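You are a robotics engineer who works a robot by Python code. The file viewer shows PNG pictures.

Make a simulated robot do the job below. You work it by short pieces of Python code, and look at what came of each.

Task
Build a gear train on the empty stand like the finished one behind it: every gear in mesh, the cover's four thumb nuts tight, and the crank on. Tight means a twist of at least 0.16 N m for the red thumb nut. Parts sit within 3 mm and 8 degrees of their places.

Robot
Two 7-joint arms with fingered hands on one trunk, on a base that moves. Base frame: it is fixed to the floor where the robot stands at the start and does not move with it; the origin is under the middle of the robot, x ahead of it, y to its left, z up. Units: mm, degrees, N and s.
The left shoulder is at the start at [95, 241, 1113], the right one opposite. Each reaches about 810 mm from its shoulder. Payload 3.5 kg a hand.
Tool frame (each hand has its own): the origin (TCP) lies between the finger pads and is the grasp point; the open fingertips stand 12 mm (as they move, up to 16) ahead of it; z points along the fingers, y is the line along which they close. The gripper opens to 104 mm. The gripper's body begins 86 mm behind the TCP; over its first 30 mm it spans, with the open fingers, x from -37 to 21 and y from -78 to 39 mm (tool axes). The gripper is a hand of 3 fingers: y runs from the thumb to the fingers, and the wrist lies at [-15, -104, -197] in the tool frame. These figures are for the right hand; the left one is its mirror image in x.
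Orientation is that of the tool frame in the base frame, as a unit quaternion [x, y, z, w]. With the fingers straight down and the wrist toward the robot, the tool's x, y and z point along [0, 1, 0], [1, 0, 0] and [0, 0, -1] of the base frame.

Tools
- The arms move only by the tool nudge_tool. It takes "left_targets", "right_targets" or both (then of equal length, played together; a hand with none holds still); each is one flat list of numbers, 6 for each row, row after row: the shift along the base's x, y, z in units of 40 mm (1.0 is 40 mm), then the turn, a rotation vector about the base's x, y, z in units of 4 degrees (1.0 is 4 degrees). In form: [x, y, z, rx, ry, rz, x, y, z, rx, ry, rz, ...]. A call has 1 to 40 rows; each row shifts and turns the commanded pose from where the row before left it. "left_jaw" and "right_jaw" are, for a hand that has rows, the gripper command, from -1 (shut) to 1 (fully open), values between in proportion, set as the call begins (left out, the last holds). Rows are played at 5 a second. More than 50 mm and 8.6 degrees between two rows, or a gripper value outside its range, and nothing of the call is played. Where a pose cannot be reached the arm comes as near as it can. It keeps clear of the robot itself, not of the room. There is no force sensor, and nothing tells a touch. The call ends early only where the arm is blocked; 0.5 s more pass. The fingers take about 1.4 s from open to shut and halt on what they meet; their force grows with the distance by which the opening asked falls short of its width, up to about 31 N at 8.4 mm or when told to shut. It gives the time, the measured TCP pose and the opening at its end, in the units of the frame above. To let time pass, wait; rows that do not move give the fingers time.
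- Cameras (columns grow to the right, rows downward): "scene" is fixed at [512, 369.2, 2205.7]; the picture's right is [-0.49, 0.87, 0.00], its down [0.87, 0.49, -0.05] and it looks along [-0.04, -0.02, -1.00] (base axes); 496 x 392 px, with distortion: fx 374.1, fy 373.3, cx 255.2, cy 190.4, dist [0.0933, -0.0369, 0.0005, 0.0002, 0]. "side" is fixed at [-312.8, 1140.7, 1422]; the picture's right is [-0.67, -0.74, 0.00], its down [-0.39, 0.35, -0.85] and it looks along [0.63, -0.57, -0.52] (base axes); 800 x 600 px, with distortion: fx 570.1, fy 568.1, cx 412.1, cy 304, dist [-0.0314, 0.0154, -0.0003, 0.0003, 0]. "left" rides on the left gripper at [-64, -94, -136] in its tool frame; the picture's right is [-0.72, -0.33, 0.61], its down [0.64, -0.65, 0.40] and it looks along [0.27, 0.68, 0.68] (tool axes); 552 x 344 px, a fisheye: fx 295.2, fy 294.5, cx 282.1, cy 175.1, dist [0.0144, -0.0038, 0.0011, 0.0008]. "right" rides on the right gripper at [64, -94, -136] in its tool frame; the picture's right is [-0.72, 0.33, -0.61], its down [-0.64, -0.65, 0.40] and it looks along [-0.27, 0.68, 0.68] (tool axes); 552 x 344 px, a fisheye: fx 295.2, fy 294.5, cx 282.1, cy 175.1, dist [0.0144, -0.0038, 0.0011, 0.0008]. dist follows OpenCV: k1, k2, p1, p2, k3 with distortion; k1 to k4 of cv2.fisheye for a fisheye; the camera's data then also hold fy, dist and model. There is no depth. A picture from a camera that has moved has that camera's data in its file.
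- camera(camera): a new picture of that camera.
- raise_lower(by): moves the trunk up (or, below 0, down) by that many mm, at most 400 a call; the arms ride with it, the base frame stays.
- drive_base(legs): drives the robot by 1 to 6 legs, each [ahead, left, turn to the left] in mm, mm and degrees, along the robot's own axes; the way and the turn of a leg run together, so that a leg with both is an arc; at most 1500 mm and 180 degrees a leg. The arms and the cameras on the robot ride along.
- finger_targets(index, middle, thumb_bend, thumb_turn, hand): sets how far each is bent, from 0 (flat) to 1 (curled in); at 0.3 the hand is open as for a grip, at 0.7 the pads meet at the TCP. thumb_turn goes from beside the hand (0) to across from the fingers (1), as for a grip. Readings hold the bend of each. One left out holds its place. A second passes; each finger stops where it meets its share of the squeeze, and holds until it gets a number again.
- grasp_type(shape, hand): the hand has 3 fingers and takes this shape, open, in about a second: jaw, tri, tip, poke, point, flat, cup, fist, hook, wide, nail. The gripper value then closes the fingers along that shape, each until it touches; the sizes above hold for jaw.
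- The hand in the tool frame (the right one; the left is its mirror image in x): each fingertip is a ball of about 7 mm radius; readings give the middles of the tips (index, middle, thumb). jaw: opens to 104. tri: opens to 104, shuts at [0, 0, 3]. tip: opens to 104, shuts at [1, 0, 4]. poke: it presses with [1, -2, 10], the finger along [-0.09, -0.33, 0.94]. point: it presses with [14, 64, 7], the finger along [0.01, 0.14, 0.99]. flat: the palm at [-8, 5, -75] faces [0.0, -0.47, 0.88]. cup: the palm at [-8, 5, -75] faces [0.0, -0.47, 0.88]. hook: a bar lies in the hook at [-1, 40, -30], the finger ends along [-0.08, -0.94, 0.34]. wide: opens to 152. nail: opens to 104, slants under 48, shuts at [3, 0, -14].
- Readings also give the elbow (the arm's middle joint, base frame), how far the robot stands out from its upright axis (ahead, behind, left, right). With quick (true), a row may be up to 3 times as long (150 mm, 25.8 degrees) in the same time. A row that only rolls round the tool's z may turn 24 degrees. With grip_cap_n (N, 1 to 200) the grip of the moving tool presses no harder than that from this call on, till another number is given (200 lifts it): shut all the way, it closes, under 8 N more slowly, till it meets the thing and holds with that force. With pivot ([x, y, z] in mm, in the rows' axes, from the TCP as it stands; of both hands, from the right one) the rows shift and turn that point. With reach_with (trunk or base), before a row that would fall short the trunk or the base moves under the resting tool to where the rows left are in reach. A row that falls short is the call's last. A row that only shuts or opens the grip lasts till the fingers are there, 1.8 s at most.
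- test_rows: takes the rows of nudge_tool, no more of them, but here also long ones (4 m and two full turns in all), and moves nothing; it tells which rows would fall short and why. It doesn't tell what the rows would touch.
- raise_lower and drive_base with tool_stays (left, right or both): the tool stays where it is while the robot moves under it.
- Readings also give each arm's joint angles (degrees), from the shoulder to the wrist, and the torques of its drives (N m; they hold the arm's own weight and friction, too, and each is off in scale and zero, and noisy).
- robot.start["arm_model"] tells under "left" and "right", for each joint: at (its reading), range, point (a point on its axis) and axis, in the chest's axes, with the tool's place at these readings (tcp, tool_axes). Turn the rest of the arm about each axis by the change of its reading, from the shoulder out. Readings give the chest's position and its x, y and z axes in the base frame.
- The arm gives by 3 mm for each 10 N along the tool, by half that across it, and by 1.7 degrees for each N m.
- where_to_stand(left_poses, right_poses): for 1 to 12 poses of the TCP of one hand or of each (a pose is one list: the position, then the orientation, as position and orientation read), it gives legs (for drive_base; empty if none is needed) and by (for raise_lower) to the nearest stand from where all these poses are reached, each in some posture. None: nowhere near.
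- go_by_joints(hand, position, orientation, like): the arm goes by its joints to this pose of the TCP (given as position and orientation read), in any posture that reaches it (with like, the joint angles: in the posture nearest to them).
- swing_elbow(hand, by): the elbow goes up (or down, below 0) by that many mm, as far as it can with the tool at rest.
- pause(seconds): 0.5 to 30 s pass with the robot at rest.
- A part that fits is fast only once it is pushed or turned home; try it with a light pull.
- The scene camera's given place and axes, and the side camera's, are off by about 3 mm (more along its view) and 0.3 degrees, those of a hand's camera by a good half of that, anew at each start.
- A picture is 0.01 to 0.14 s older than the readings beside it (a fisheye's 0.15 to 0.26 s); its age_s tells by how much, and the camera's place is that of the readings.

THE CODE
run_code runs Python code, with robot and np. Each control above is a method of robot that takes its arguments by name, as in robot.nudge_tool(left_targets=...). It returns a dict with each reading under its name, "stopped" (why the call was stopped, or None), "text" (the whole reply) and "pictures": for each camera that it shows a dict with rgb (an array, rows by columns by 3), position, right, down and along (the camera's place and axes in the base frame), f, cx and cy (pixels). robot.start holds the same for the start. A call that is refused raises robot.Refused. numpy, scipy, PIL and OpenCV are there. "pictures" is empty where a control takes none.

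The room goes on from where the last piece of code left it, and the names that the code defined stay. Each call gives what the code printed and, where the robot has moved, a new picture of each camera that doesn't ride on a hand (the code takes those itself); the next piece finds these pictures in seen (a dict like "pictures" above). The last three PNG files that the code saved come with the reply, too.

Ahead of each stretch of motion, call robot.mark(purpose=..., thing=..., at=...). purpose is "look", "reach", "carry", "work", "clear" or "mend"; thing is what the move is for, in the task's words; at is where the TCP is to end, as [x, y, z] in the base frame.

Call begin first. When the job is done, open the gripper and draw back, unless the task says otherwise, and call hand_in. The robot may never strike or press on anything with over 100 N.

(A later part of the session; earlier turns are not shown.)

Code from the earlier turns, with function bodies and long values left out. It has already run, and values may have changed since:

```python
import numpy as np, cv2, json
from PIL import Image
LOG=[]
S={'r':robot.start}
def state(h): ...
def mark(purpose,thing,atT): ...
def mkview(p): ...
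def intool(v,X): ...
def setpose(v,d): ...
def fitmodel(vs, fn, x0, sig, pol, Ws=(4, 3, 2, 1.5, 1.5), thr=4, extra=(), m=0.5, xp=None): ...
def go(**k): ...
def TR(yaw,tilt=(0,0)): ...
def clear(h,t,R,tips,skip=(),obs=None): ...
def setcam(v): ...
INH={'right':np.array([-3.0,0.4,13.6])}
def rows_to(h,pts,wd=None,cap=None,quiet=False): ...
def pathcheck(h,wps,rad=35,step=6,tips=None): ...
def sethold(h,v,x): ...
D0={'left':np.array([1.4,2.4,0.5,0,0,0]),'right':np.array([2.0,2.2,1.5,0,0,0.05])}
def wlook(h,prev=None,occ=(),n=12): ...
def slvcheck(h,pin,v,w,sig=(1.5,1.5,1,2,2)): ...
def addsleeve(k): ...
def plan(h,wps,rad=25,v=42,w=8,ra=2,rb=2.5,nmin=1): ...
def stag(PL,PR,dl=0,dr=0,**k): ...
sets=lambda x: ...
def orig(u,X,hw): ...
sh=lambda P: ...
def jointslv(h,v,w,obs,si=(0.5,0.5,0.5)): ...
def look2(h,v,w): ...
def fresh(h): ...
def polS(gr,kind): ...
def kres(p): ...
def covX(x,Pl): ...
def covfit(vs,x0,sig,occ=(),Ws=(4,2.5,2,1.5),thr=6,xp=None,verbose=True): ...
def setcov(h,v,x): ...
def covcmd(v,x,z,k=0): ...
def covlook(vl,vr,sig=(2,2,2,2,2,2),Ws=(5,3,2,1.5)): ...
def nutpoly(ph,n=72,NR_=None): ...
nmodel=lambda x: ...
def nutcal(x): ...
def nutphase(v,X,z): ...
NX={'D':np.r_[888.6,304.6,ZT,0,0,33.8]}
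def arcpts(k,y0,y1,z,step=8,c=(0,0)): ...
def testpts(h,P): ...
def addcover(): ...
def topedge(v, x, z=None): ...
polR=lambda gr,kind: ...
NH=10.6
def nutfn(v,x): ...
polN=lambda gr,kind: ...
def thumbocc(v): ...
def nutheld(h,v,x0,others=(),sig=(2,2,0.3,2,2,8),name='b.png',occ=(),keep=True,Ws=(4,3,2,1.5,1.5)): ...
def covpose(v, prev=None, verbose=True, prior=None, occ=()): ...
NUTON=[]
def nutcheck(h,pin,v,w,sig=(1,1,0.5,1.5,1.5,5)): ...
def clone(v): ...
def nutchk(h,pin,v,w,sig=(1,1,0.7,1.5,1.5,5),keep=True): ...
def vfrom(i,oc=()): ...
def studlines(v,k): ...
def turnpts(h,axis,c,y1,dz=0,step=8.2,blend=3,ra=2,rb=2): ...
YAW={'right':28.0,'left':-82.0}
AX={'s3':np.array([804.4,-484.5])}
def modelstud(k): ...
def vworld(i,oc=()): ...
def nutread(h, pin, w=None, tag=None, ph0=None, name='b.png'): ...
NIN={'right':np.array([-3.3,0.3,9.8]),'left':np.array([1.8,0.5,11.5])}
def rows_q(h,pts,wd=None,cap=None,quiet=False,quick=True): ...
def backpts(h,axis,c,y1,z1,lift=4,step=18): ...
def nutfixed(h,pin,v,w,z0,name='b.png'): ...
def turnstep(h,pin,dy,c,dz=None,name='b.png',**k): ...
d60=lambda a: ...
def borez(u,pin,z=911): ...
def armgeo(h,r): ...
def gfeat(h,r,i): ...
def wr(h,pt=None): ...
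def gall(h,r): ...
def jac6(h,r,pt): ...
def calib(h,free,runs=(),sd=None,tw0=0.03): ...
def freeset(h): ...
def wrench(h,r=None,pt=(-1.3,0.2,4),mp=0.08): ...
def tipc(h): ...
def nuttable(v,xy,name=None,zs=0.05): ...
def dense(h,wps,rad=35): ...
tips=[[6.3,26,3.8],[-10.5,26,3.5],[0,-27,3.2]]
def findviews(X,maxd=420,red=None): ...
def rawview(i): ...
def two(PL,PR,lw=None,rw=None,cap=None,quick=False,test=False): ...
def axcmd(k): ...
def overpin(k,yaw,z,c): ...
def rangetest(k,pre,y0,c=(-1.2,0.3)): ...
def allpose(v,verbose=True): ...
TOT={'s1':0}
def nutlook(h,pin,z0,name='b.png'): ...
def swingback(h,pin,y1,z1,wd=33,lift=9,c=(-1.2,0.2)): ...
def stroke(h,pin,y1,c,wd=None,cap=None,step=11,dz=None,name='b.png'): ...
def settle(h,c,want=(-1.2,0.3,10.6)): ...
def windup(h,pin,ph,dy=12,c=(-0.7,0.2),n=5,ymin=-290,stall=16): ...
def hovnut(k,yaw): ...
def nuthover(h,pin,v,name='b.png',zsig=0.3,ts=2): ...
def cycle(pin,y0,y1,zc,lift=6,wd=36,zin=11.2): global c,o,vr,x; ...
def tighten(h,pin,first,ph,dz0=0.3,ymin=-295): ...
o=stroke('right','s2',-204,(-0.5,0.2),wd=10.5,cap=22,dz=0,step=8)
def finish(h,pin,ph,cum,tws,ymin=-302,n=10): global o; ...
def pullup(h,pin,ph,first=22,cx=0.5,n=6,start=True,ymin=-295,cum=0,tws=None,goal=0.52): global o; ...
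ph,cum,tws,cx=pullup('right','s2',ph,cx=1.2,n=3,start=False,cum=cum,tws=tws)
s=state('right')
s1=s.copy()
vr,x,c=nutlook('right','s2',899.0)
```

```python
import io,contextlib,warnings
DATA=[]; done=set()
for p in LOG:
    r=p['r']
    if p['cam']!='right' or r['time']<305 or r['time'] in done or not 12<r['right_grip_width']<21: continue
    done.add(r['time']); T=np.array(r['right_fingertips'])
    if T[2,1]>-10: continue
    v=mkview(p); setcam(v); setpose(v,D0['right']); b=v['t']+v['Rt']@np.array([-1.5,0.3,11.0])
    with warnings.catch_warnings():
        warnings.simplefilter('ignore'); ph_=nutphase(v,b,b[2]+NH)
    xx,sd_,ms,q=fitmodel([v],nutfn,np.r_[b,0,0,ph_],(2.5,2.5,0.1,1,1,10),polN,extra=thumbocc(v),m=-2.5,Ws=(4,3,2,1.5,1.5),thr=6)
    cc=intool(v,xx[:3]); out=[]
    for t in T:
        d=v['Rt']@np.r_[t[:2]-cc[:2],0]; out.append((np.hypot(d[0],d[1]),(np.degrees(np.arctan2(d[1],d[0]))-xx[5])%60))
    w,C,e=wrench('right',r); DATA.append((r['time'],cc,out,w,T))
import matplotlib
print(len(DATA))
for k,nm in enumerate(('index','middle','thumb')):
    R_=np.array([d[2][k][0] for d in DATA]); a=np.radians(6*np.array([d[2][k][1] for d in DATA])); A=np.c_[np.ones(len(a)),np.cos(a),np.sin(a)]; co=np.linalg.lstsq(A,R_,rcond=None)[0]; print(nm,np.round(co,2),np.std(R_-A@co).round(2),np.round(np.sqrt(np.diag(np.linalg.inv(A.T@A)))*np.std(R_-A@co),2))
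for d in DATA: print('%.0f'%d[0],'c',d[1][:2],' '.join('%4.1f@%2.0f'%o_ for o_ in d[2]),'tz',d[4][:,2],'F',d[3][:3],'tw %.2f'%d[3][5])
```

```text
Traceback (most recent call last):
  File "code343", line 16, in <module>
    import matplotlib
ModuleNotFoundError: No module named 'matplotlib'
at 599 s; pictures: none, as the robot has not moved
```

```python
print(len(DATA))
for k,nm in enumerate(('index','middle','thumb')):
    R_=np.array([d[2][k][0] for d in DATA]); a=np.radians(6*np.array([d[2][k][1] for d in DATA])); ok=R_>14.6; R_=R_[ok]; a=a[ok]; A=np.c_[np.ones(len(a)),np.cos(a),np.sin(a)]; co=np.linalg.lstsq(A,R_,rcond=None)[0]; print(nm,np.round(co,2),np.std(R_-A@co).round(2),np.round(np.sqrt(np.diag(np.linalg.inv(A.T@A)))*np.std(R_-A@co),2))
for d in DATA: print('%.0f'%d[0],'c',d[1][:2],' '.join('%4.1f@%2.0f'%o_ for o_ in d[2]),'tz',d[4][:,2],'F',d[3][:3],'tw %.2f'%d[3][5])
```

```text
71
index [16.2 -0.   0.1] 0.67 [0.1 0.1 0.1]
middle [16.5 -0.  -0.5] 0.86 [0.1 0.1 0.2]
thumb [17.  -0.1  0.2] 1.01 [0.1 0.2 0.2]
306 c [-2.3  0.1] 16.9@30 15.6@27 17.7@54 tz [4.  4.4 2.6] F [-0.   0.2  0.1] tw -0.00
307 c [-2.3  0.1] 16.8@30 15.6@27 17.7@54 tz [4.  4.4 2.6] F [0.2 0.6 0.3] tw 0.03
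308 c [-4.3  1.3] 15.9@34 14.7@30 18.4@43 tz [3.8 3.6 3. ] F [ 0.6 -3.7  2.5] tw 0.01
313 c [-4.3  1.4] 15.5@29 14.6@21 18.5@40 tz [4.4 3.6 2.4] F [-2.1 -0.4  0.1] tw 0.09
317 c [-4.3  1.3] 15.6@27 13.7@16 19.1@36 tz [4.4 4.  3. ] F [ 2.6 -1.9 -0.7] tw 0.05
319 c [-4.2  1.3] 16.1@26 13.7@16 19.0@31 tz [3.2 4.  3.6] F [ 2.6 -1.5  0.7] tw 0.05
327 c [-3.5  1.1] 17.7@ 6 14.9@ 6 18.9@24 tz [4.4 4.  3. ] F [-0.5  0.6  0.6] tw 0.02
332 c [-4.7  2.7] 15.0@17 12.9@59 19.5@ 9 tz [2.5 4.  3.7] F [-4.   1.6 -0.6] tw 0.04
335 c [-5.2  1.9] 15.4@14 13.4@ 1 18.6@ 9 tz [2.9 4.  3.2] F [-2.5  3.7 -1.9] tw 0.06
338 c [-5.5  2.1] 16.1@12 13.2@ 3 19.4@ 5 tz [2.6 4.  2.6] F [-2.3  0.2 -3.7] tw 0.02
345 c [-3.8  0.7] 16.7@38 16.0@31 16.7@39 tz [4.5 3.9 3.2] F [-1.6 -1.5 -0.5] tw 0.05
348 c [-3.5  1.5] 14.4@ 1 16.7@40 16.9@54 tz [3.4 4.3 2.8] F [-7.8 -1.5 -0.9] tw 0.11
350 c [-5.3  1. ] 16.1@48 15.4@32 17.6@31 tz [3.4 2.9 2.5] F [-9.7 -0.7 -0.1] tw 0.04
352 c [-4.   2.2] 12.4@55 14.9@32 18.1@48 tz [2.7 2.9 2.3] F [-7.6  2.  -1. ] tw 0.07
355 c [-1.6  1. ] 15.9@24 14.9@18 18.0@54 tz [3.9 3.7 3. ] F [ 0.   2.6 -1.3] tw 0.06
358 c [-2.   0.8] 16.3@25 15.5@16 17.6@49 tz [3.9 4.1 2.4] F [ 3.1  1.  -1.8] tw 0.04
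360 c [-1.6  0.7] 16.1@23 16.6@18 17.5@52 tz [3.9 3.  3.3] F [ 2.5 -1.2  0.1] tw 0.11
367 c [-1.8  1.6] 15.9@32 15.3@24 18.3@53 tz [4.1 3.6 2. ] F [-1.3  1.9 -2.4] tw 0.01
370 c [-1.2  0.7] 16.4@30 16.4@26 15.4@54 tz [4.1 3.6 1.6] F [-4.2  2.1 -0.9] tw 0.08
372 c [-1.7  0.2] 16.1@27 16.5@23 16.7@52 tz [2.6 3.6 2.7] F [-2.4  4.3 -1.7] tw 0.10
374 c [-1.6  0. ] 15.3@25 16.3@27 15.9@57 tz [4.2 2.4 2.8] F [-1.1  4.8 -1.1] tw 0.06
376 c [-2.8 -0. ] 15.9@27 16.4@27 16.1@51 tz [4.2 2.9 2.1] F [-0.   3.9 -1.4] tw 0.12
378 c [-2.5  0.1] 15.6@26 16.5@25 16.2@51 tz [4.2 2.9 2.1] F [-2.6  0.8 -2.1] tw 0.04
379 c [-2.3  0.1] 15.6@23 16.6@23 16.1@50 tz [4.2 2.9 2.1] F [-0.5 -0.  -2.3] tw 0.06
386 c [-1.3  1.3] 15.7@27 16.4@22 17.0@52 tz [3.9 1.7 2.4] F [-1.1  1.  -2.2] tw -0.01
389 c [-0.8 -0. ] 16.6@27 17.1@26 15.2@57 tz [3.9 3.5 1.9] F [-0.2  1.8 -0.2] tw 0.10
391 c [-1.3  0.3] 15.9@25 16.5@17 16.6@49 tz [3.9 3.5 2.2] F [-1.4  3.7 -1.1] tw 0.06
392 c [-1.1  0.1] 16.5@22 16.5@14 16.7@41 tz [3.3 1.6 1.5] F [-0.9  4.4 -2.2] tw 0.11
394 c [-1.1  0.2] 15.7@24 16.4@11 16.8@38 tz [3.  1.6 1.5] F [ 0.5  2.  -2.7] tw 0.04
396 c [-1.9  0.1] 16.2@20 16.0@ 8 17.6@39 tz [3.  1.6 2.1] F [-0.8  4.  -2.2] tw 0.13
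397 c [-2.7  0.1] 16.7@23 17.0@13 17.7@38 tz [3.  2.5 2.1] F [-1.   4.  -2.3] tw 0.26
410 c [-1.6  0.8] 16.5@ 9 16.2@ 3 17.3@28 tz [3.  2.6 2.1] F [-1.3  2.  -1.1] tw -0.06
411 c [-1.5  0.4] 15.8@ 2 16.1@54 16.1@24 tz [3.3 3.6 2.5] F [-3.3  3.2  0. ] tw 0.08
411 c [-2.5  0.6] 16.2@53 16.5@50 16.2@24 tz [2.9 3.6 1.5] F [-4.8  1.4 -1.6] tw 0.20
412 c [-3.7  0.5] 16.0@45 16.9@39 16.1@ 7 tz [2.8 3.5 1.5] F [-6.8  2.8 -2. ] tw 0.26
420 c [-1.9 -2.2] 18.2@22 19.8@31 16.0@51 tz [3.6 4.4 2.3] F [ 0.2  0.1 -0.4] tw 0.02
423 c [-2.  -0.8] 17.1@27 17.7@25 16.6@50 tz [4.3 2.5 2.9] F [-0.2 -0.1 -0.2] tw 0.11
424 c [-2.  -0.8] 17.1@27 16.6@22 15.6@43 tz [4.3 3.  1.6] F [-0.2 -0.1  0.3] tw 0.07
425 c [-1.7 -1.1] 17.2@26 17.0@22 15.3@44 tz [4.3 3.  1.6] F [-0.6 -2.5  1.9] tw -0.03
432 c [-2.4 -0.2] 16.2@28 15.9@22 16.5@47 tz [3.2 3.  1.7] F [-2.2 -0.8  1.4] tw 0.05
446 c [-2.2  1.2] 15.5@ 0 14.8@52 18.9@17 tz [4.2 4.1 2.6] F [-1.3 -2.7 -4. ] tw -0.10
460 c [-2.1  2.3] 14.8@26 15.4@16 16.9@40 tz [3.2 2.7 2.3] F [-0.2  0.   0. ] tw 0.07
475 c [-1.3  0.9] 15.7@45 17.6@46 16.9@ 9 tz [3.7 4.2 2.9] F [ 0.  -1.8 -2.5] tw -0.11
485 c [ 0.7 -0.2] 16.6@10 16.2@ 5 17.0@50 tz [4.1 3.6 2.6] F [ 3.8  3.2 -3.2] tw 0.14
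487 c [-0.8 -0.6] 16.4@13 16.5@ 8 15.4@30 tz [3.4 4.4 2.2] F [ 1.5  3.  -3.3] tw 0.11
488 c [-1.4  0. ] 16.1@ 2 16.8@57 16.4@27 tz [3.4 4.1 2.9] F [-0.7  3.7 -3.7] tw 0.16
490 c [-1.6  0.1] 16.2@ 2 16.6@56 16.5@25 tz [3.4 4.1 2.9] F [ 0.2  3.1 -2.6] tw 0.16
491 c [-2.   0.1] 16.4@ 3 16.3@58 16.5@23 tz [3.4 3.3 2.4] F [ 0.1  3.3 -3.2] tw 0.13
492 c [-2.3  0.2] 16.2@57 16.4@58 16.2@21 tz [4.  3.9 2. ] F [-2.2  0.8 -3.1] tw 0.32
493 c [-2.5  0. ] 16.4@55 16.5@57 16.1@18 tz [4.  3.9 2. ] F [-3.1  1.6 -2.8] tw 0.29
494 c [-2.6  0.2] 16.3@54 17.8@55 17.0@17 tz [4.  4.1 2.6] F [-4.7  2.1 -2.9] tw 0.26
504 c [ 0.5 -1.8] 17.1@27 17.4@26 17.1@10 tz [3.6 5.1 3.4] F [-0.2 -0.1 -0.7] tw 0.01
507 c [ 0.5 -2. ] 17.3@27 17.0@28 16.9@10 tz [3.6 4.3 3.4] F [-0.2 -0.2 -0.6] tw -0.03
508 c [ 0.5 -1.9] 17.3@26 17.0@27 16.8@13 tz [3.6 4.3 3.3] F [ 0.1 -1.4 -1.5] tw -0.05
510 c [ 0.3 -2.2] 16.8@28 15.7@29 18.2@11 tz [4.3 4.9 3.4] F [ 0.4 -0.   2.8] tw -0.01
517 c [ 1.4 -0.4] 15.9@25 15.4@ 9 18.0@ 9 tz [4.8 3.2 3.4] F [ 5.3 -4.6 -0.8] tw 0.09
530 c [-1.7  0.7] 15.8@10 17.6@ 5 16.7@33 tz [4.3 2.2 3.7] F [-2.5  0.2 -0.9] tw 0.07
545 c [-1.3  0.9] 16.5@46 17.4@41 16.0@ 7 tz [4.3 3.1 2.6] F [-0.1  1.4 -2.5] tw 0.05
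560 c [-3.3  1.7] 15.9@13 15.4@ 8 17.3@29 tz [3.4 4.1 1.8] F [-0.4  3.7 -1.3] tw 0.03
571 c [-2.1  0.6] 16.9@35 16.9@31 16.2@53 tz [3.  3.1 1.9] F [-3.4  1.9 -4.5] tw 0.07
572 c [-2.   0.8] 15.6@40 16.8@33 16.1@59 tz [3.  3.1 2.4] F [-5.   4.5 -2.5] tw 0.10
574 c [-2.2  0.8] 15.8@38 16.7@31 16.1@55 tz [3.  3.1 2.4] F [-3.2  4.4 -3.1] tw 0.12
575 c [-2.7  1.3] 14.2@37 13.8@19 12.8@44 tz [3.1 3.7 1.4] F [-2.   4.2 -2.7] tw 0.05
580 c [-0.6  0.2] 15.7@ 2 16.7@ 5 16.5@41 tz [4.1 2.4 2.3] F [-0.6  3.6  0.3] tw 0.11
582 c [-0.1  0.2] 18.1@ 5 17.0@ 2 16.5@41 tz [3.3 2.4 2.3] F [-0.7  1.4 -0.5] tw -0.05
584 c [-0.3  0.3] 16.0@57 17.8@58 16.4@39 tz [3.5 2.2 2.5] F [-1.9  2.7  0.1] tw 0.13
585 c [-1.9  0.5] 15.9@55 17.0@49 16.6@19 tz [2.5 3.2 2.5] F [-2.8  2.8 -0.5] tw 0.16
586 c [-2.3  0.9] 16.9@53 17.2@40 15.9@11 tz [2.6 1.5 1.9] F [-3.7  2.7 -1.4] tw 0.16
587 c [-4.2  0.6] 16.1@57 16.5@41 16.7@30 tz [2.1 1.5 0.9] F [-6.6  1.3 -1.7] tw 0.24
594 c [-3.3  0.9] 15.3@ 7 16.4@ 2 17.1@35 tz [3.5 3.3 1.7] F [-6.2  1.1 -1. ] tw 0.17
595 c [1.9 0.2] 15.0@45 18.1@41 16.5@39 tz [4.  2.4 3.2] F [ 2.1  0.5 -2.1] tw 0.18
at 599 s; pictures: none, as the robot has not moved
```

```python
TOT['s2']=1612; ph=x[5]%60; AX['s2']=np.array([802.8,-348.4])
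s=state('right'); s[3]=YAW['right']; s1=s.copy(); s1[:2]=AX['s2']-(TR(s[3])@[-1.0,0.2,0])[:2]; s1[2]=905.0
mark('reach','red thumb nut',s1); rows_to('right',[s+(s1-s)*0.5,s+(s1-s)*0.9,s1],quiet=True); w0=wr('right')
vr,x,c=nutlook('right','s2',899.0)
```

```text
F  -0.2   0.2  -0.4  M  0.00  0.02 twist  0.04 +- 0.05  e7  0.04
right all fit [ 1.13  1.49 -0.69 -0.09  0.23  0.05] +- [0.12 0.19 0.24] n 168 6 99 tcp [ 804.64 -347.68  910.51]
nut [ 803.84 -345.72  898.81   -0.27   -0.5   -15.06] +- [0.18 0.15 0.25 0.35 0.33 0.63] (118, 0.17) [118] | in tool [-1.95  0.88 11.69] top [-1.95  1.01  1.09]
  nut z 898.81 (expected 898.92) phase 44.9 in tool [-1.9  0.9 11.7] axis in cmd frame [ 802.1 -347.5]
at 600 s; pictures: scene, side, b.png
```

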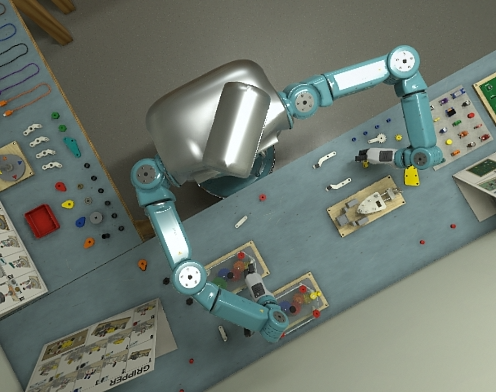

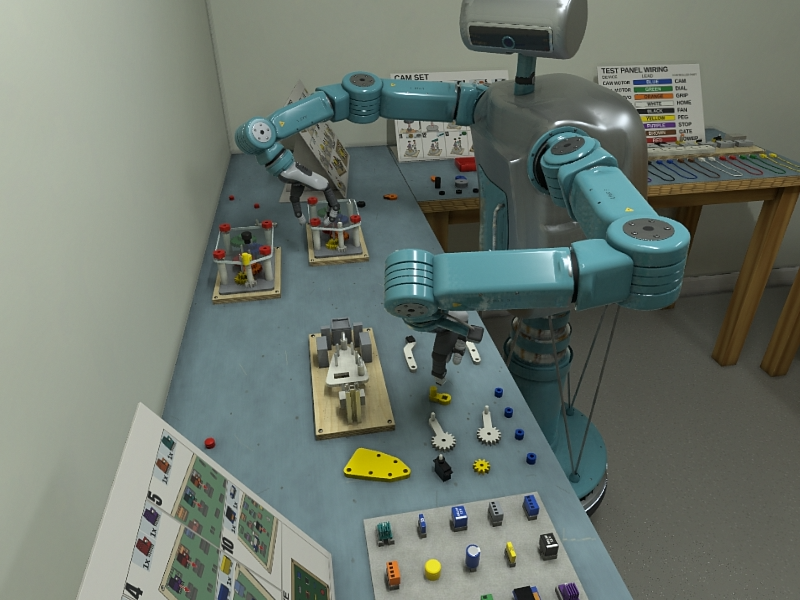

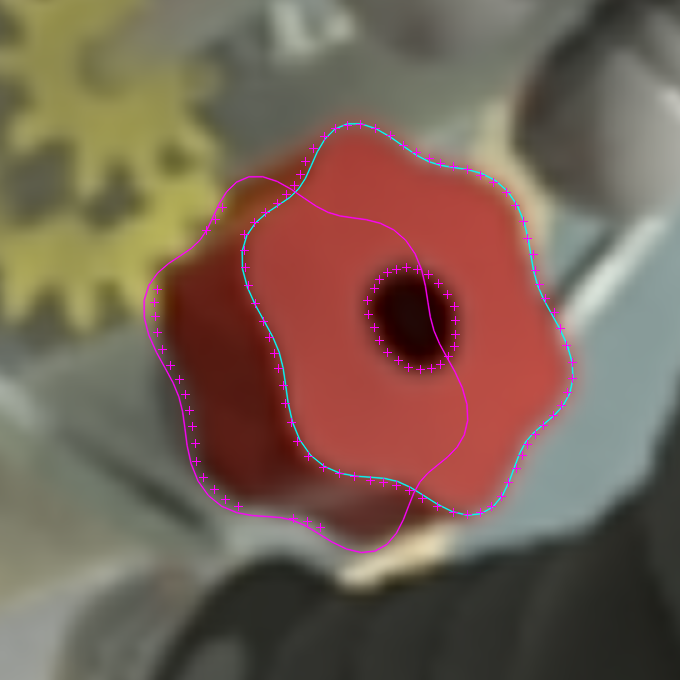

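```python
s=state('right'); s[3]=YAW['right']; s1=s+np.r_[TR(s[3])@[-1.1,0.4,0],0,0,0]; mark('work','red thumb nut',s1)
rows_to('right',[s1,s1,s1],wd=0,cap=24,quiet=True); o=nutread('right','s2',None,name=None); wr('right'); print(tipc('right'),S['r']['right_grip_width'])
AX['s2']=np.array([802.5,-348.1])
if tipc('right')[1]>15:
    o=stroke('right','s2',YAW['right']-20,(0.0,0.2),dz=0,step=8); lag=(o['ph']-(ph-20)+15)%60-15; TOT['s2']-=lag; ph=o['ph']; print('lag',lag,TOT['s2']); cum=lag; tws=[o['w'][5]]
```

```text
right yaw 176.3 phase 45.3 in-hand 48.9 in tool [-0.31  0.84 11.73] tq [0.19, 0.23, 0.04] tips [[5.5, 17.2, 4.1], [-11.0, 14.3, 4.9], [-0.3, -18.3, 4.4]]
   F  -0.2  -0.7  -0.0  M  0.02  0.01 twist  0.04 +- 0.05  e7  0.02
(array([ 0. , -0.1]), np.float64(18.171235527576187)) 14.5
t 602.3 cmd [ 802.7 -348.2  905. ] yaw -204.0 err [ 0.2 -0.1  5.9] w 13.8 q [ 110   17 -111   57  -41   99   59] tips centre (array([-0.8,  1. ]), np.float64(15.496051645110642))
right yaw 156.6 phase 44.5 in-hand 8.0 in tool [-0.83  1.03 11.73] tq [0.59, 0.35, 0.05] tips [[5.7, 15.1, 2.3], [-12.0, 11.7, 3.5], [-3.1, -14.3, 1.8]]
   F  -0.2   0.6  -0.5  M -0.04 -0.00 twist  0.04 +- 0.05  e7  0.03
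lag 20.362172426809337 1611.6378275731906
at 602 s; pictures: scene, side, b.png
```

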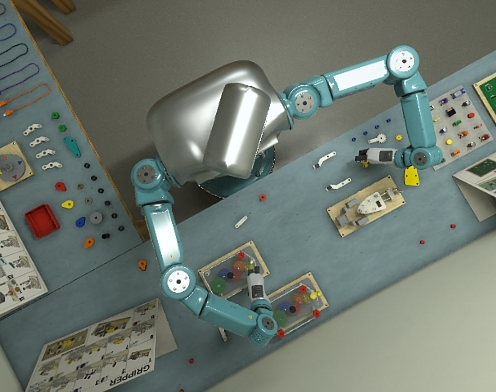

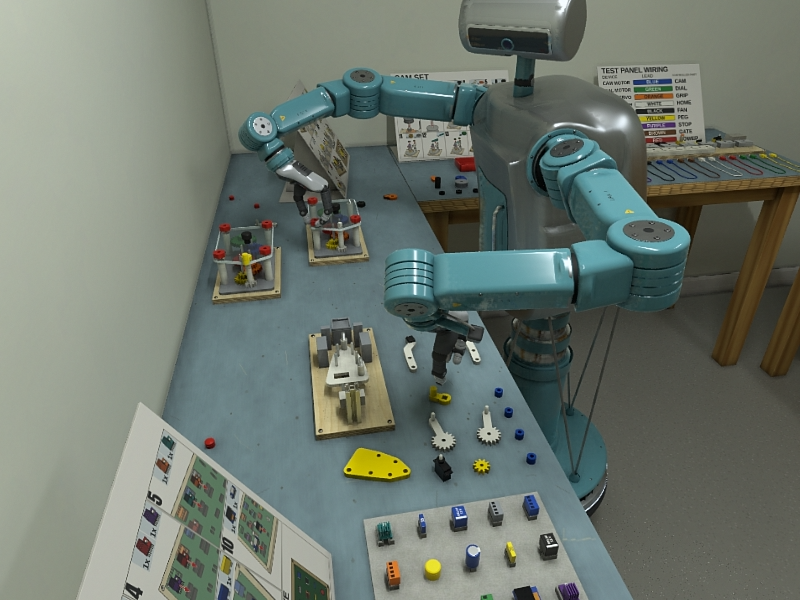

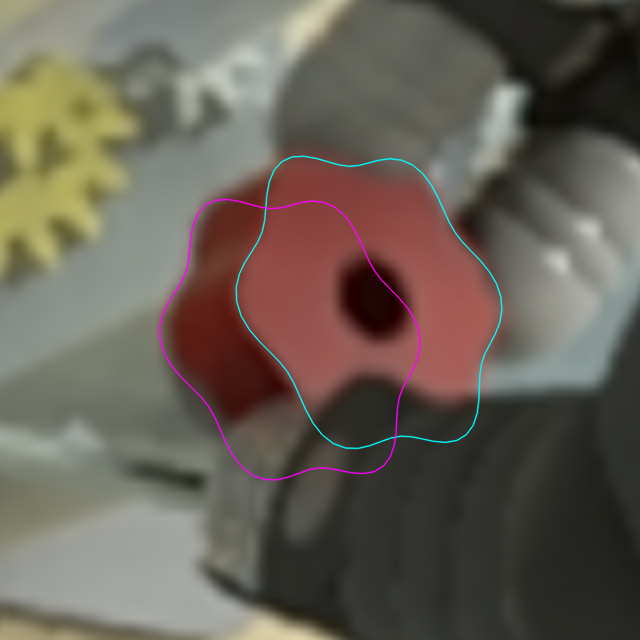

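```python
ph,cum,tws,cx=pullup('right','s2',ph,cx=0.0,n=2,start=False,cum=10,tws=tws)
```

```text
t 603.4 cmd [ 802.7 -348.2  905. ] yaw -215.0 err [0.6 0.4 5.8] w 13.1 q [ 111   21 -111   61  -39   92   69] tips centre (array([-0.1,  0.5]), np.float64(15.618032232375343))
right yaw 145.6 phase 43.5 in-hand 17.9 in tool [-0.04  1.06 11.72] tq [0.93, 0.86, 0.34] tips [[6.8, 14.5, 3.5], [-11.7, 11.0, 4.3], [-3.7, -14.7, 2.6]]
   F   2.6   3.2  -0.5  M -0.01 -0.01 twist  0.25 +- 0.05  e7  0.33
   cx 0.0 lag 9.9 cum 19.9 total 1613 thumb off -3.7
t 604.5 cmd [ 802.6 -348.2  905. ] yaw -226.0 err [ 0.7 -0.8  5.4] w 12.7 q [ 112   25 -111   67  -38   85   78] tips centre (array([-0.2,  0.5]), np.float64(15.59042841278799))
right yaw 134.9 phase 36.5 in-hand 21.6 in tool [ 0.52  0.71 11.72] tq [0.88, 0.8, 0.48] tips [[6.0, 14.8, 4.4], [-11.7, 11.0, 4.3], [-3.7, -14.7, 2.6]]
   F   3.7   1.8  -1.2  M -0.02 -0.02 twist  0.40 +- 0.05  e7  0.47
   cx 0.0 lag 4.0 cum 24.0 total 1620 thumb off -4.2
at 605 s; pictures: scene, side, b.png
```

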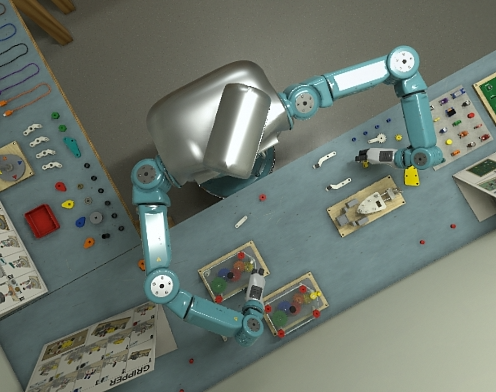

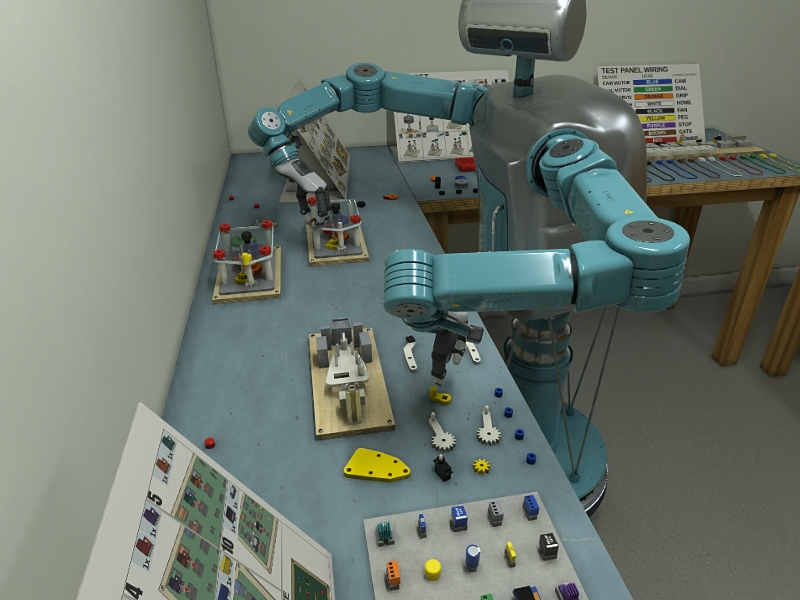

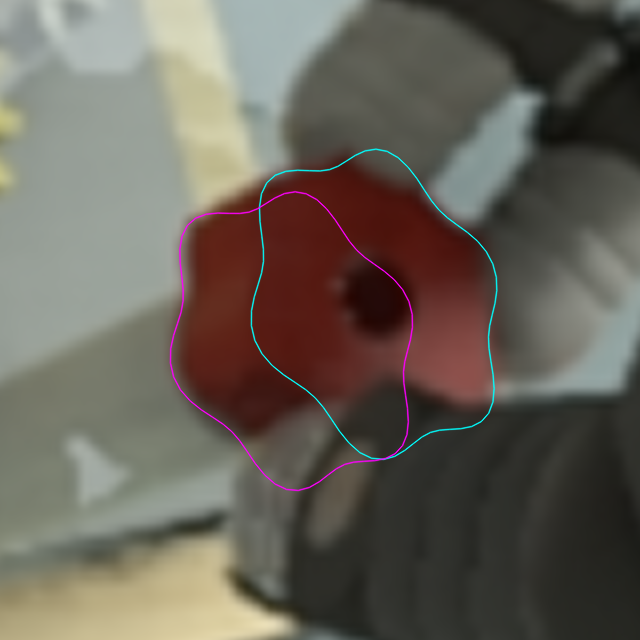

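```python
NUTON.append('s2')
s=state('right'); s[3]=YAW['right']
for ya in (-30,-45,-60,-75):
    hv=hovnut('A',ya); hv[2]=850
    wps=[(s[0],s[1],946,-226),(705,-272,958,-135),(hv[0]+4,hv[1]-2,893,ya-6),hv]
    P=np.r_[[s],[s],plan('right',wps,rad=24,v=38,w=14,ra=3,rb=3)]; lo=hv.copy(); lo[2]=826
    h4=overpin('s4',28,918,(-1.2,0.2))
    back=[lo,np.r_[hv[:2],880,ya,0,0],np.r_[680,-270,935,ya*0.7,0,0],np.r_[735,-400,945,-5,0,0],np.r_[h4[:2],935,24,0,0],h4]
    print(ya,len(P),testpts('right',np.r_[P,back]))
```

```text
-30 20 right hand would fall short: row 18, 19, 20, 21, 22, 23 (row 18: the arm would meet the robot's body; short by 30.0 mm and 13.0 degrees; another posture of the arm reaches the last pose; with reach_with the robot looks for a place
-45 19 right hand would fall short: row 17, 18, 19, 20, 21 (row 17: the arm would meet the robot's body; short by 13.0 mm and 5.0 degrees; another posture of the arm reaches the last pose; with reach_with the robot looks for a place from
-60 18 right hand would fall short: row 17, 18, 19, 20 (row 17: the arm would meet the robot's body; short by 4.0 mm and 1.0 degrees; another posture of the arm reaches the last pose; with reach_with the robot looks for a place from whic
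-75 18 every row is in reach
at 605 s; pictures: scene, side
```

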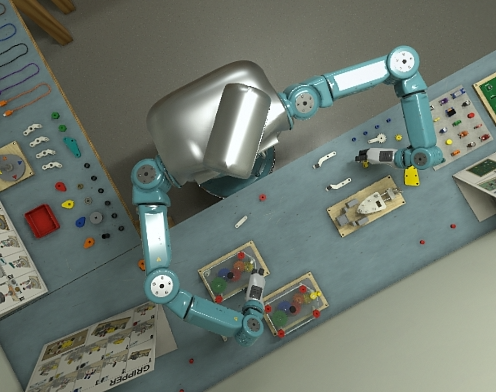

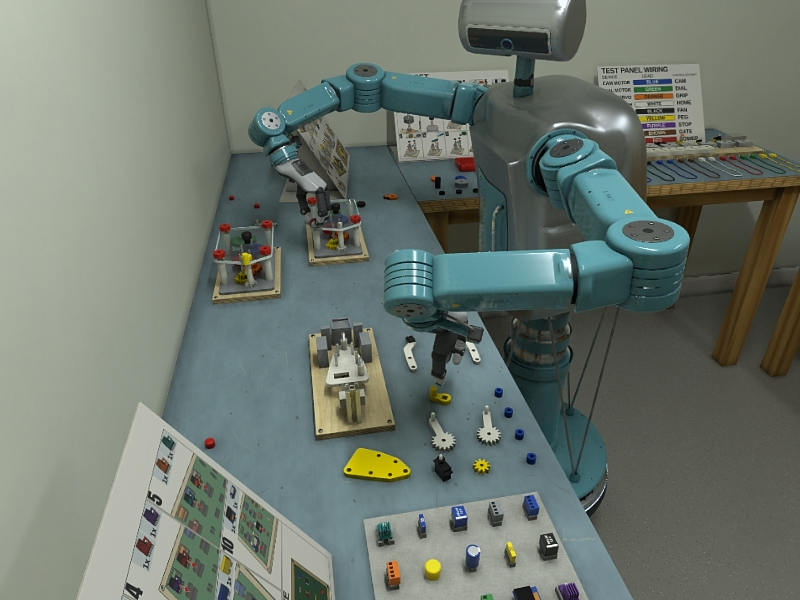

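```python
ya=-95; hv=hovnut('A',ya); hv[2]=850
wps=[(s[0],s[1],946,-226),(705,-272,958,-160),(hv[0]+4,hv[1]-2,893,ya-4),hv]
P=np.r_[[s],[s],plan('right',wps,rad=24,v=38,w=13,ra=3,rb=3)]; print(len(P),testpts('right',P))
print(min((clear('right',p[:3],TR(p[3]),tips)[0],i) for i,p in enumerate(P[4:])))
mark('reach','red thumb nut',hv)
rows_q('right',P,wd=38,cap=8); YAW['right']=float(ya); wr('right')
vr=wlook('right'); x=nuttable(vr,NX['A'][:2],'a.png'); Image.fromarray(vr['p']['rgb']).resize((1104,688)).save('b.png')
x2,sd_,ms,q=fitmodel([vr],nutfn,x[:6].copy(),(5,5,5,0.1,0.1,10),polN,extra=thumbocc(vr),m=-2.5,Ws=(2,1.5,1.5),thr=6); print('free depth',intool(vr,x2[:3]))
```

```text
17 every row is in reach
(30.3, 0)
right T [ 569.3 -187.3  856.4] yaw -94.8 tilt [ 0.1 -0.1] w 39.4 elb [ 654.8 -339.9 1101.1] q [  99  -16 -100   99  -75  113   33]
t 609.5 base T [ 279.8 -208.9] 57.7 chest [ 353.7 -211.6 1122.2] stopped None
  right cmd [ 568.6 -187.5  850.   -95.     0.     0. ] err [0.6 0.2 6.4] tips [[5.7, 26.7, 4.0], [-10.9, 25.6, 3.4], [0.5, -27.3, 3.3]]
   F   0.0   0.1  -0.8  M  0.03 -0.02 twist  0.05 +- 0.05  e7  0.03
right world fit [0.45 2.43 0.6  0.02 0.03 0.1 ] +- [0.49 1.34 1.13] n 109 0 0 tcp [ 569.72 -184.86  857.  ]
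hole [ 568.4 -186.   833. ] fit [ 568.3 -186.1  822.4    0.     0.    26.3] (86, 0.23) in tool [-1.4  1.4 34.6]
a.png origin (211, 201) scale 11
free depth [-2.6  3.3 37.6]
at 609 s; pictures: scene, side, a.png, b.png
```

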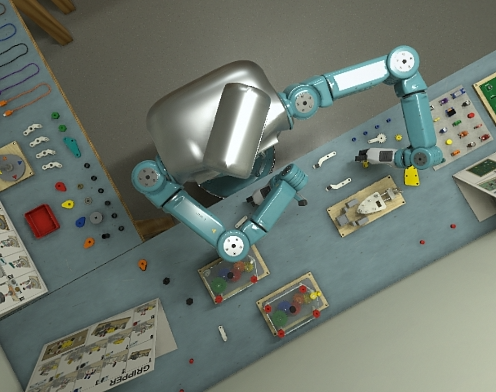

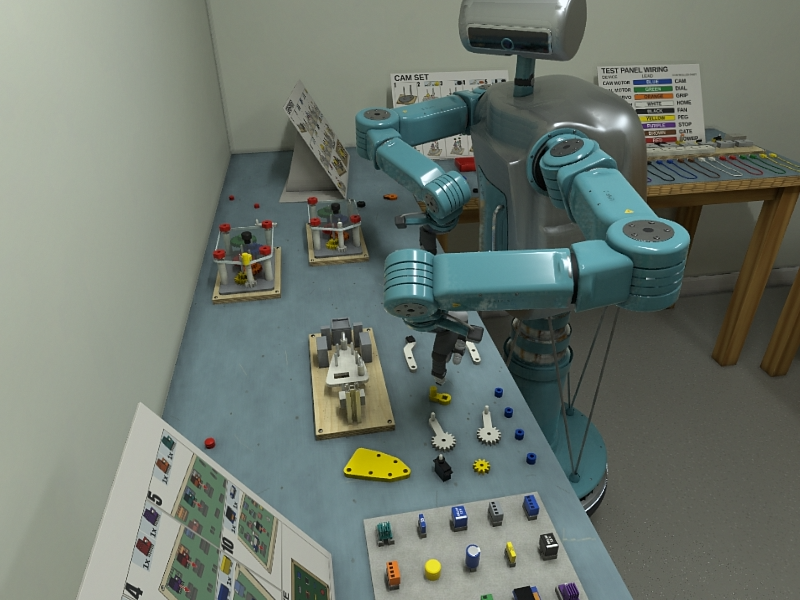

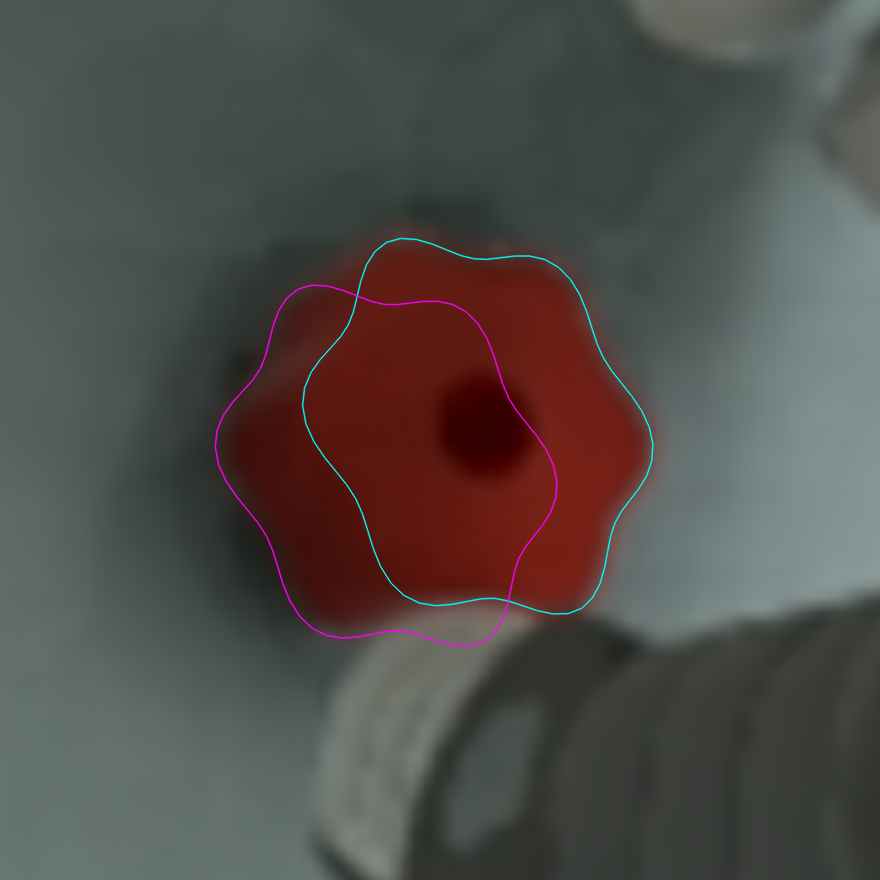

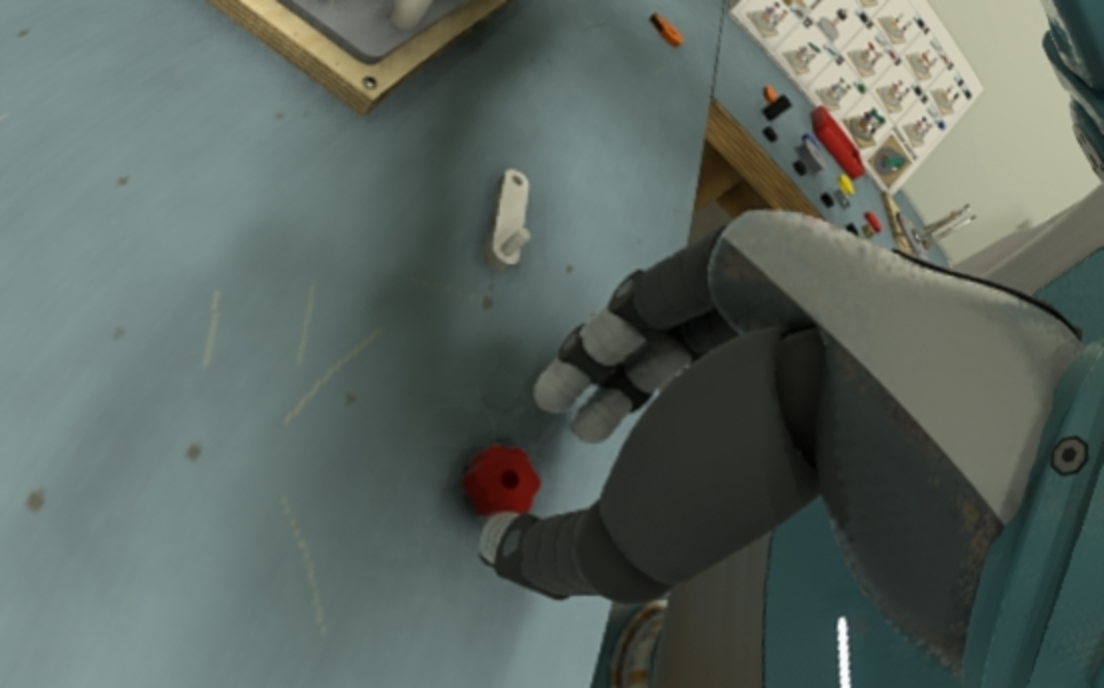

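```python
s=state('right'); tg=s+np.r_[0,-0.6,-22.4,0,0,0]
rows_to('right',plan('right',[tg],v=12,ra=1.5,rb=2))
vr=wlook('right',vr); x=nuttable(vr,x[:2],'a.png'); wr('right')
x2,sd_,ms,q=fitmodel([vr],nutfn,x[:6].copy(),(5,5,5,0.1,0.1,10),polN,extra=thumbocc(vr),m=-2.5,Ws=(2,1.5,1.5),thr=6); print('free depth',intool(vr,x2[:3]))
```

```text
right T [ 568.4 -188.5  832.7] yaw -94.8 tilt [ 0.  -0.2] w 39.4 elb [ 649.8 -343.9 1072. ] q [  93  -16 -101   98  -80  114   33]
t 610.5 base T [ 279.8 -208.9] 57.7 chest [ 353.3 -211.  1123.2] stopped None
  right cmd [ 568.6 -188.1  827.6  -95.     0.     0. ] err [-0.3 -0.4  5.1] tips [[5.7, 26.7, 4.0], [-10.9, 25.6, 3.4], [0.5, -27.3, 3.3]]
right world fit [ 1.92  1.46  2.66 -0.   -0.02  0.03] +- [0.53 1.46 1.08] n 57 0 0 tcp [ 570.27 -187.01  835.36]
hole [ 569.3 -186.8  833. ] fit [ 569.5 -186.7  822.4    0.    -0.    23.7] (91, 0.24) in tool [-0.9 -0.2 13. ]
a.png origin (228, 194) scale 11
   F  -0.0   0.1   0.5  M  0.01  0.04 twist  0.02 +- 0.05  e7  0.04
free depth [-2.2  1.7 15.7]
at 611 s; pictures: scene, side, a.png
```

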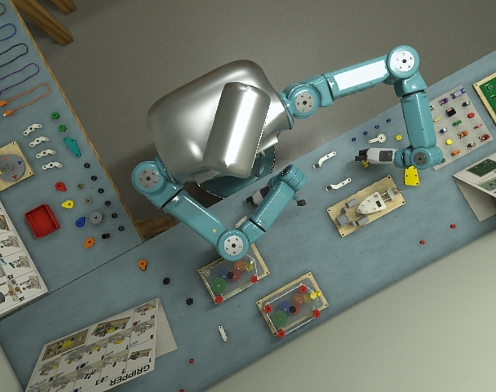

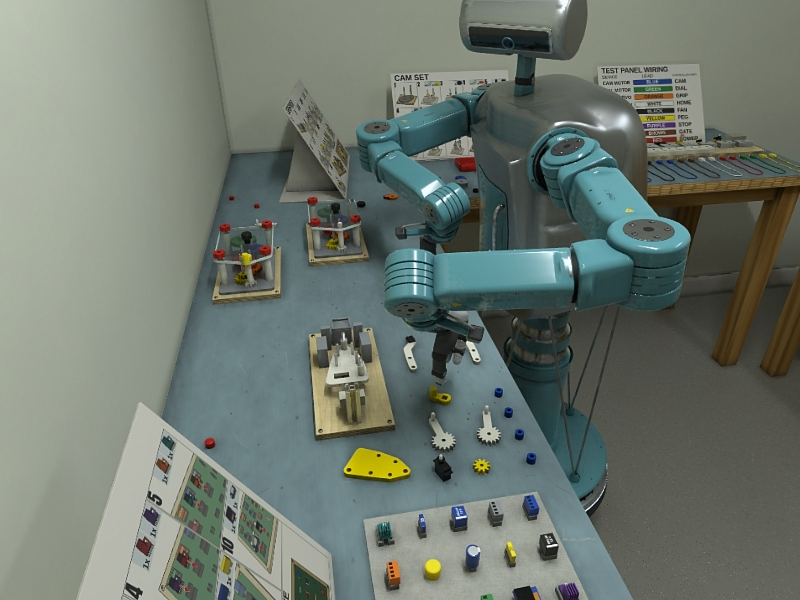

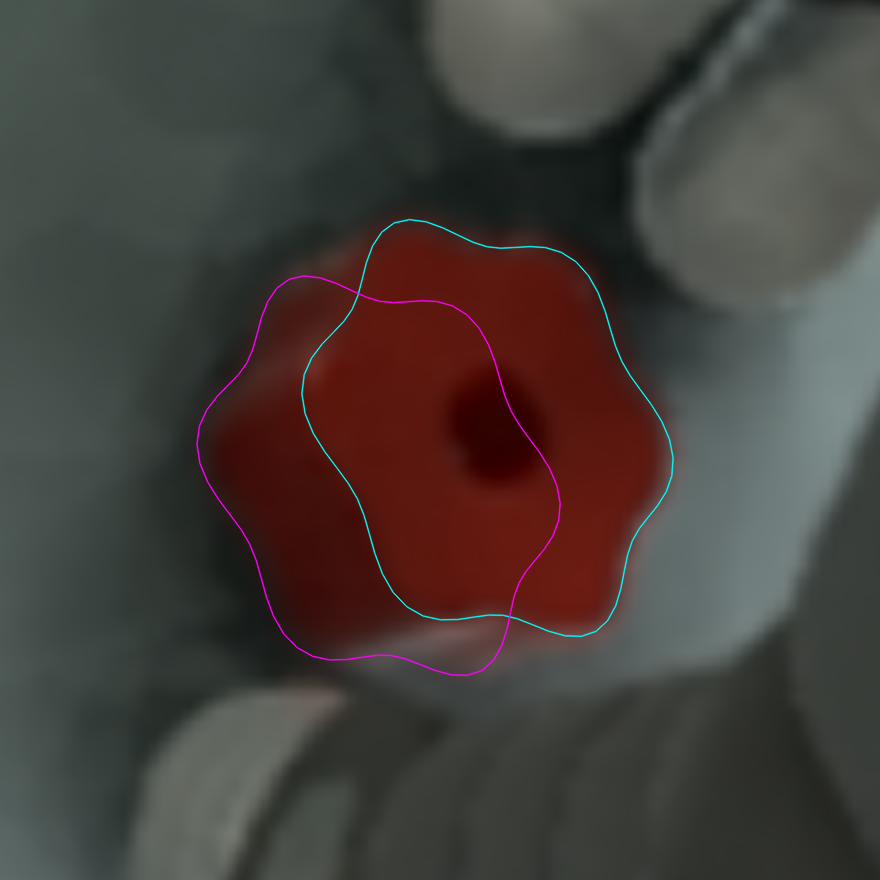

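```python
s=state('right'); s1=s-[0,0,0.8,0,0,0]; rows_to('right',[s1]*5,wd=0,cap=8); wr('right')
vr=wlook('right',vr); x=nuttable(vr,x[:2],None); print(tipc('right'))
x2=nutheld('right',vr,x[:6],sig=(3,3,0.3,8,8,10),keep=False,name='a.png')
x3,sd_,ms,q=fitmodel([vr],nutfn,x[:6].copy(),(5,5,5,0.1,0.1,10),polN,extra=thumbocc(vr),m=-2.5,Ws=(2,1.5,1.5),thr=6); print('free depth',intool(vr,x3[:3]))
s=state('right')
for y0 in (20,30,35,40):
    print(rangetest('s4',[np.r_[s[:2],880,-95,0,0],np.r_[680,-270,935,-60,0,0],np.r_[735,-400,942,-5,0,0]],y0))
```

```text
right T [ 568.5 -188.4  832.6] yaw -94.8 tilt [ 0.2 -0.1] w 18.6 elb [ 649.8 -343.9 1072. ] q [  93  -16 -101   98  -80  114   33]
t 612.8 base T [ 279.8 -208.9] 57.7 chest [ 353.5 -210.9 1123.1] stopped None
  right cmd [ 568.6 -188.1  826.8  -95.     0.     0. ] err [-0.1 -0.3  5.8] tips [[6.1, 15.0, 4.0], [-11.6, 14.0, 3.3], [0.3, -17.8, 2.9]]
   F  -0.1   0.4  -0.5  M  0.03  0.03 twist -0.04 +- 0.05  e7 -0.00
right world fit [1.09 1.77 1.33 0.01 0.01 0.04] +- [0.54 1.49 1.09] n 49 0 0 tcp [ 569.61 -186.58  833.93]
hole [ 568.4 -186.6  833. ] fit [ 568.5 -186.2  822.4    0.    -0.   -33.2] (63, 0.28) in tool [-1.2 -0.2 11.6]
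(array([-1.9, -0.5]), np.float64(17.44194411230375))
nut [ 568.35 -186.    822.17    3.37    0.14  -35.28] +- [0.23 0.24 0.29 1.01 1.02 1.22] (66, 0.23) [66] | in tool [-1.32 -0.43 11.75] top [-1.23  0.14  1.17]
free depth [-2.8  2.3 14.9]
(20, np.int64(-310))
(30, np.int64(-310))
(35, np.int64(-310))
(40, np.int64(-310))
at 613 s; pictures: scene, side, a.png
```

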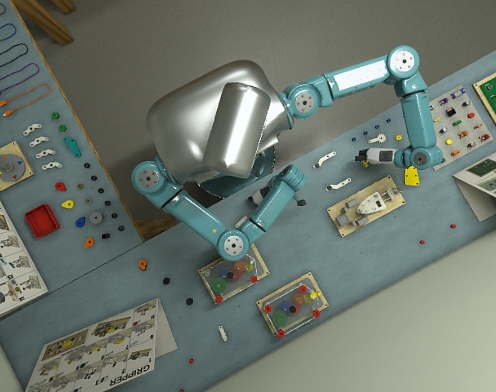

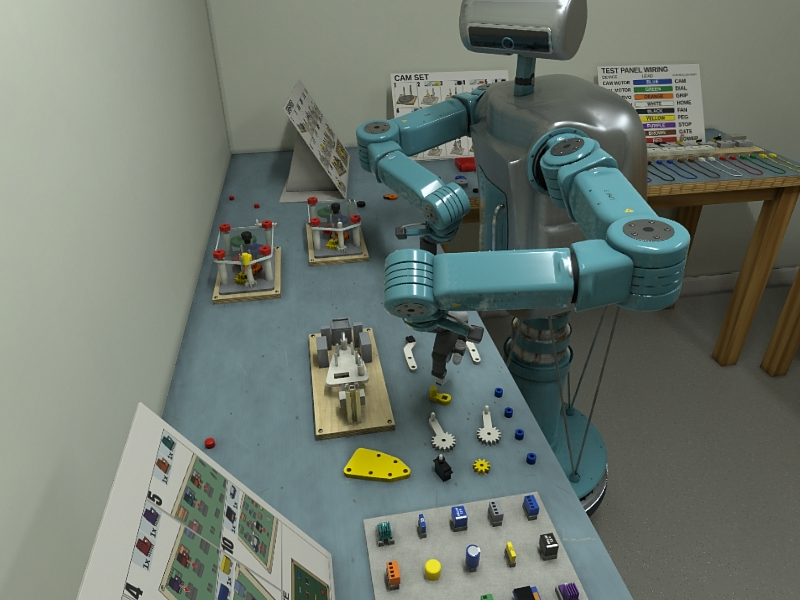

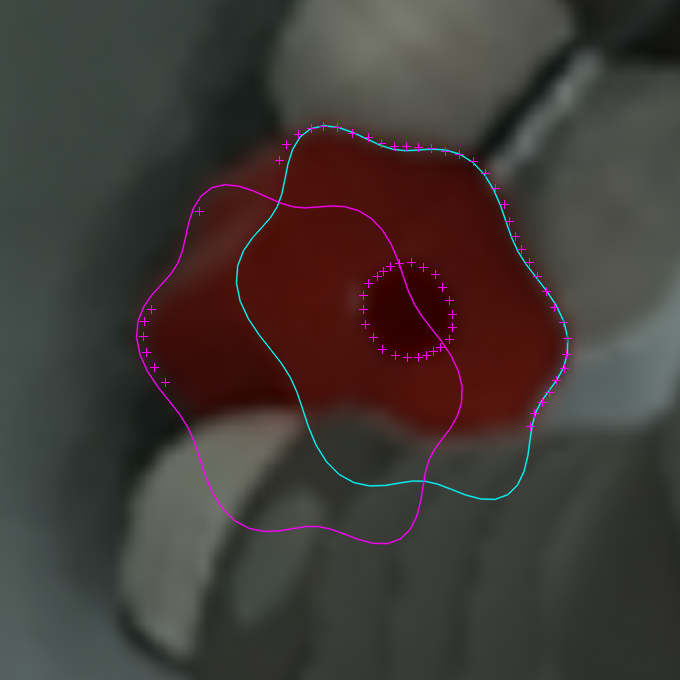

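```python
sethold('right',vr,x); INH['right']=np.array([-1.4,0.1,12.1])
s=state('right'); hv=overpin('s4',33,919.5,(-1.4,0.0))
wps=[(s[0]+4,s[1],890,-93),(680,-272,932,-58),(733,-400,942,-3),(hv[0]+1,hv[1]+4,934,29),hv]
pathcheck('right',wps,rad=30,step=6)
mark('carry','red thumb nut',hv)
go(R=wps,rad=30,v=34,ra=2.5,rb=3.5); YAW['right']=33.0
vr,x=nuthover('right','s4',None,ts=6)
Image.fromarray(vr['p']['rgb']).resize((1104,688)).save('a.png')
```

```text
right [ 569. -188.  827.  -95.    0.    0.] q [  94  -16 -103   98  -80  113   32] e 0.1 elbow [ 652. -344. 1072.] (169.0, 's1')
right [ 616. -222.  907.  -79.    0.    0.] q [ 112   -8 -100  108  -76  113   13] e 0.0 elbow [ 664. -383. 1166.] (117.3, 's1')
right [ 681. -279.  931.  -55.    0.    0.] q [ 117    8 -101  119  -91  111  -18] e 0.0 elbow [ 666. -469. 1194.] (45.7, 's1')
right [ 706. -335.  937.  -31.    0.    0.] q [ 120   27 -104  133 -108  101  -45] e 0.0 elbow [ 641. -564. 1203.] (22.9, 's1')
right [ 727. -391.  941.   -7.    0.    0.] q [ 123   50 -108  139 -120   83  -81] e 0.0 elbow [ 575. -665. 1189.] (13.1, 'knob')
right [ 721. -451.  937.   17.    0.    0.] q [ 125   73 -112  139 -115   62 -124] e 0.0 elbow [ 478. -733. 1154.] (25.2, 'knob')
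right [ 713. -485.  920.   33.    0.    0.] q [ 124   83 -114  134 -102   52 -158] e 0.0 elbow [ 432. -748. 1132.] (10.1, 's4')
worst (10.1, 's4', array([ 713., -485.,  920.,   33.,    0.,    0.]))
right T [ 713.1 -485.8  926.4] yaw 33.0 tilt [-0.2 -0.1] w 17.3 elb [ 431.2 -749.6 1136.4] q [ 124   83 -113  134 -102   53 -158]
t 617.1 base T [ 279.8 -208.9] 57.7 chest [ 352.6 -211.7 1124.7] stopped None
  right cmd [ 712.6 -484.6  919.5   33.     0.     0. ] err [ 0.5 -1.2  6.9] tips [[6.1, 15.0, 4.0], [-11.3, 12.6, 4.3], [0.3, -17.8, 2.9]]
  > right joints allow a turn about the tool's z of: [340.0, 0.0]
right all fit [ 2.01  4.29  2.46  0.21 -0.25 -0.71] +- [0.12 0.14 0.21] n 224 172 76 tcp [ 715.15 -481.52  928.86]
  stand only: tcp [ 715.4 -481.8  928.8]
nut [ 716.16 -482.89  916.6    -1.23    0.11  -28.04] +- [0.28 0.14 0.28 0.84 0.49 0.78] (85, 0.14) [85] | in tool [-1.67  0.05 12.26] top [-1.52  0.25  1.66]
pin-part [-1.3 -0.5] to landing 13.2 tips centre (array([-0.6, -0.7]), np.float64(17.094749321262142))
   F  -0.1  -0.0  -0.1  M  0.01  0.06 twist -0.01 +- 0.06  e7  0.01
b.png origin (206, 198) scale 11
at 617 s; pictures: scene, side, b.png, a.png
```

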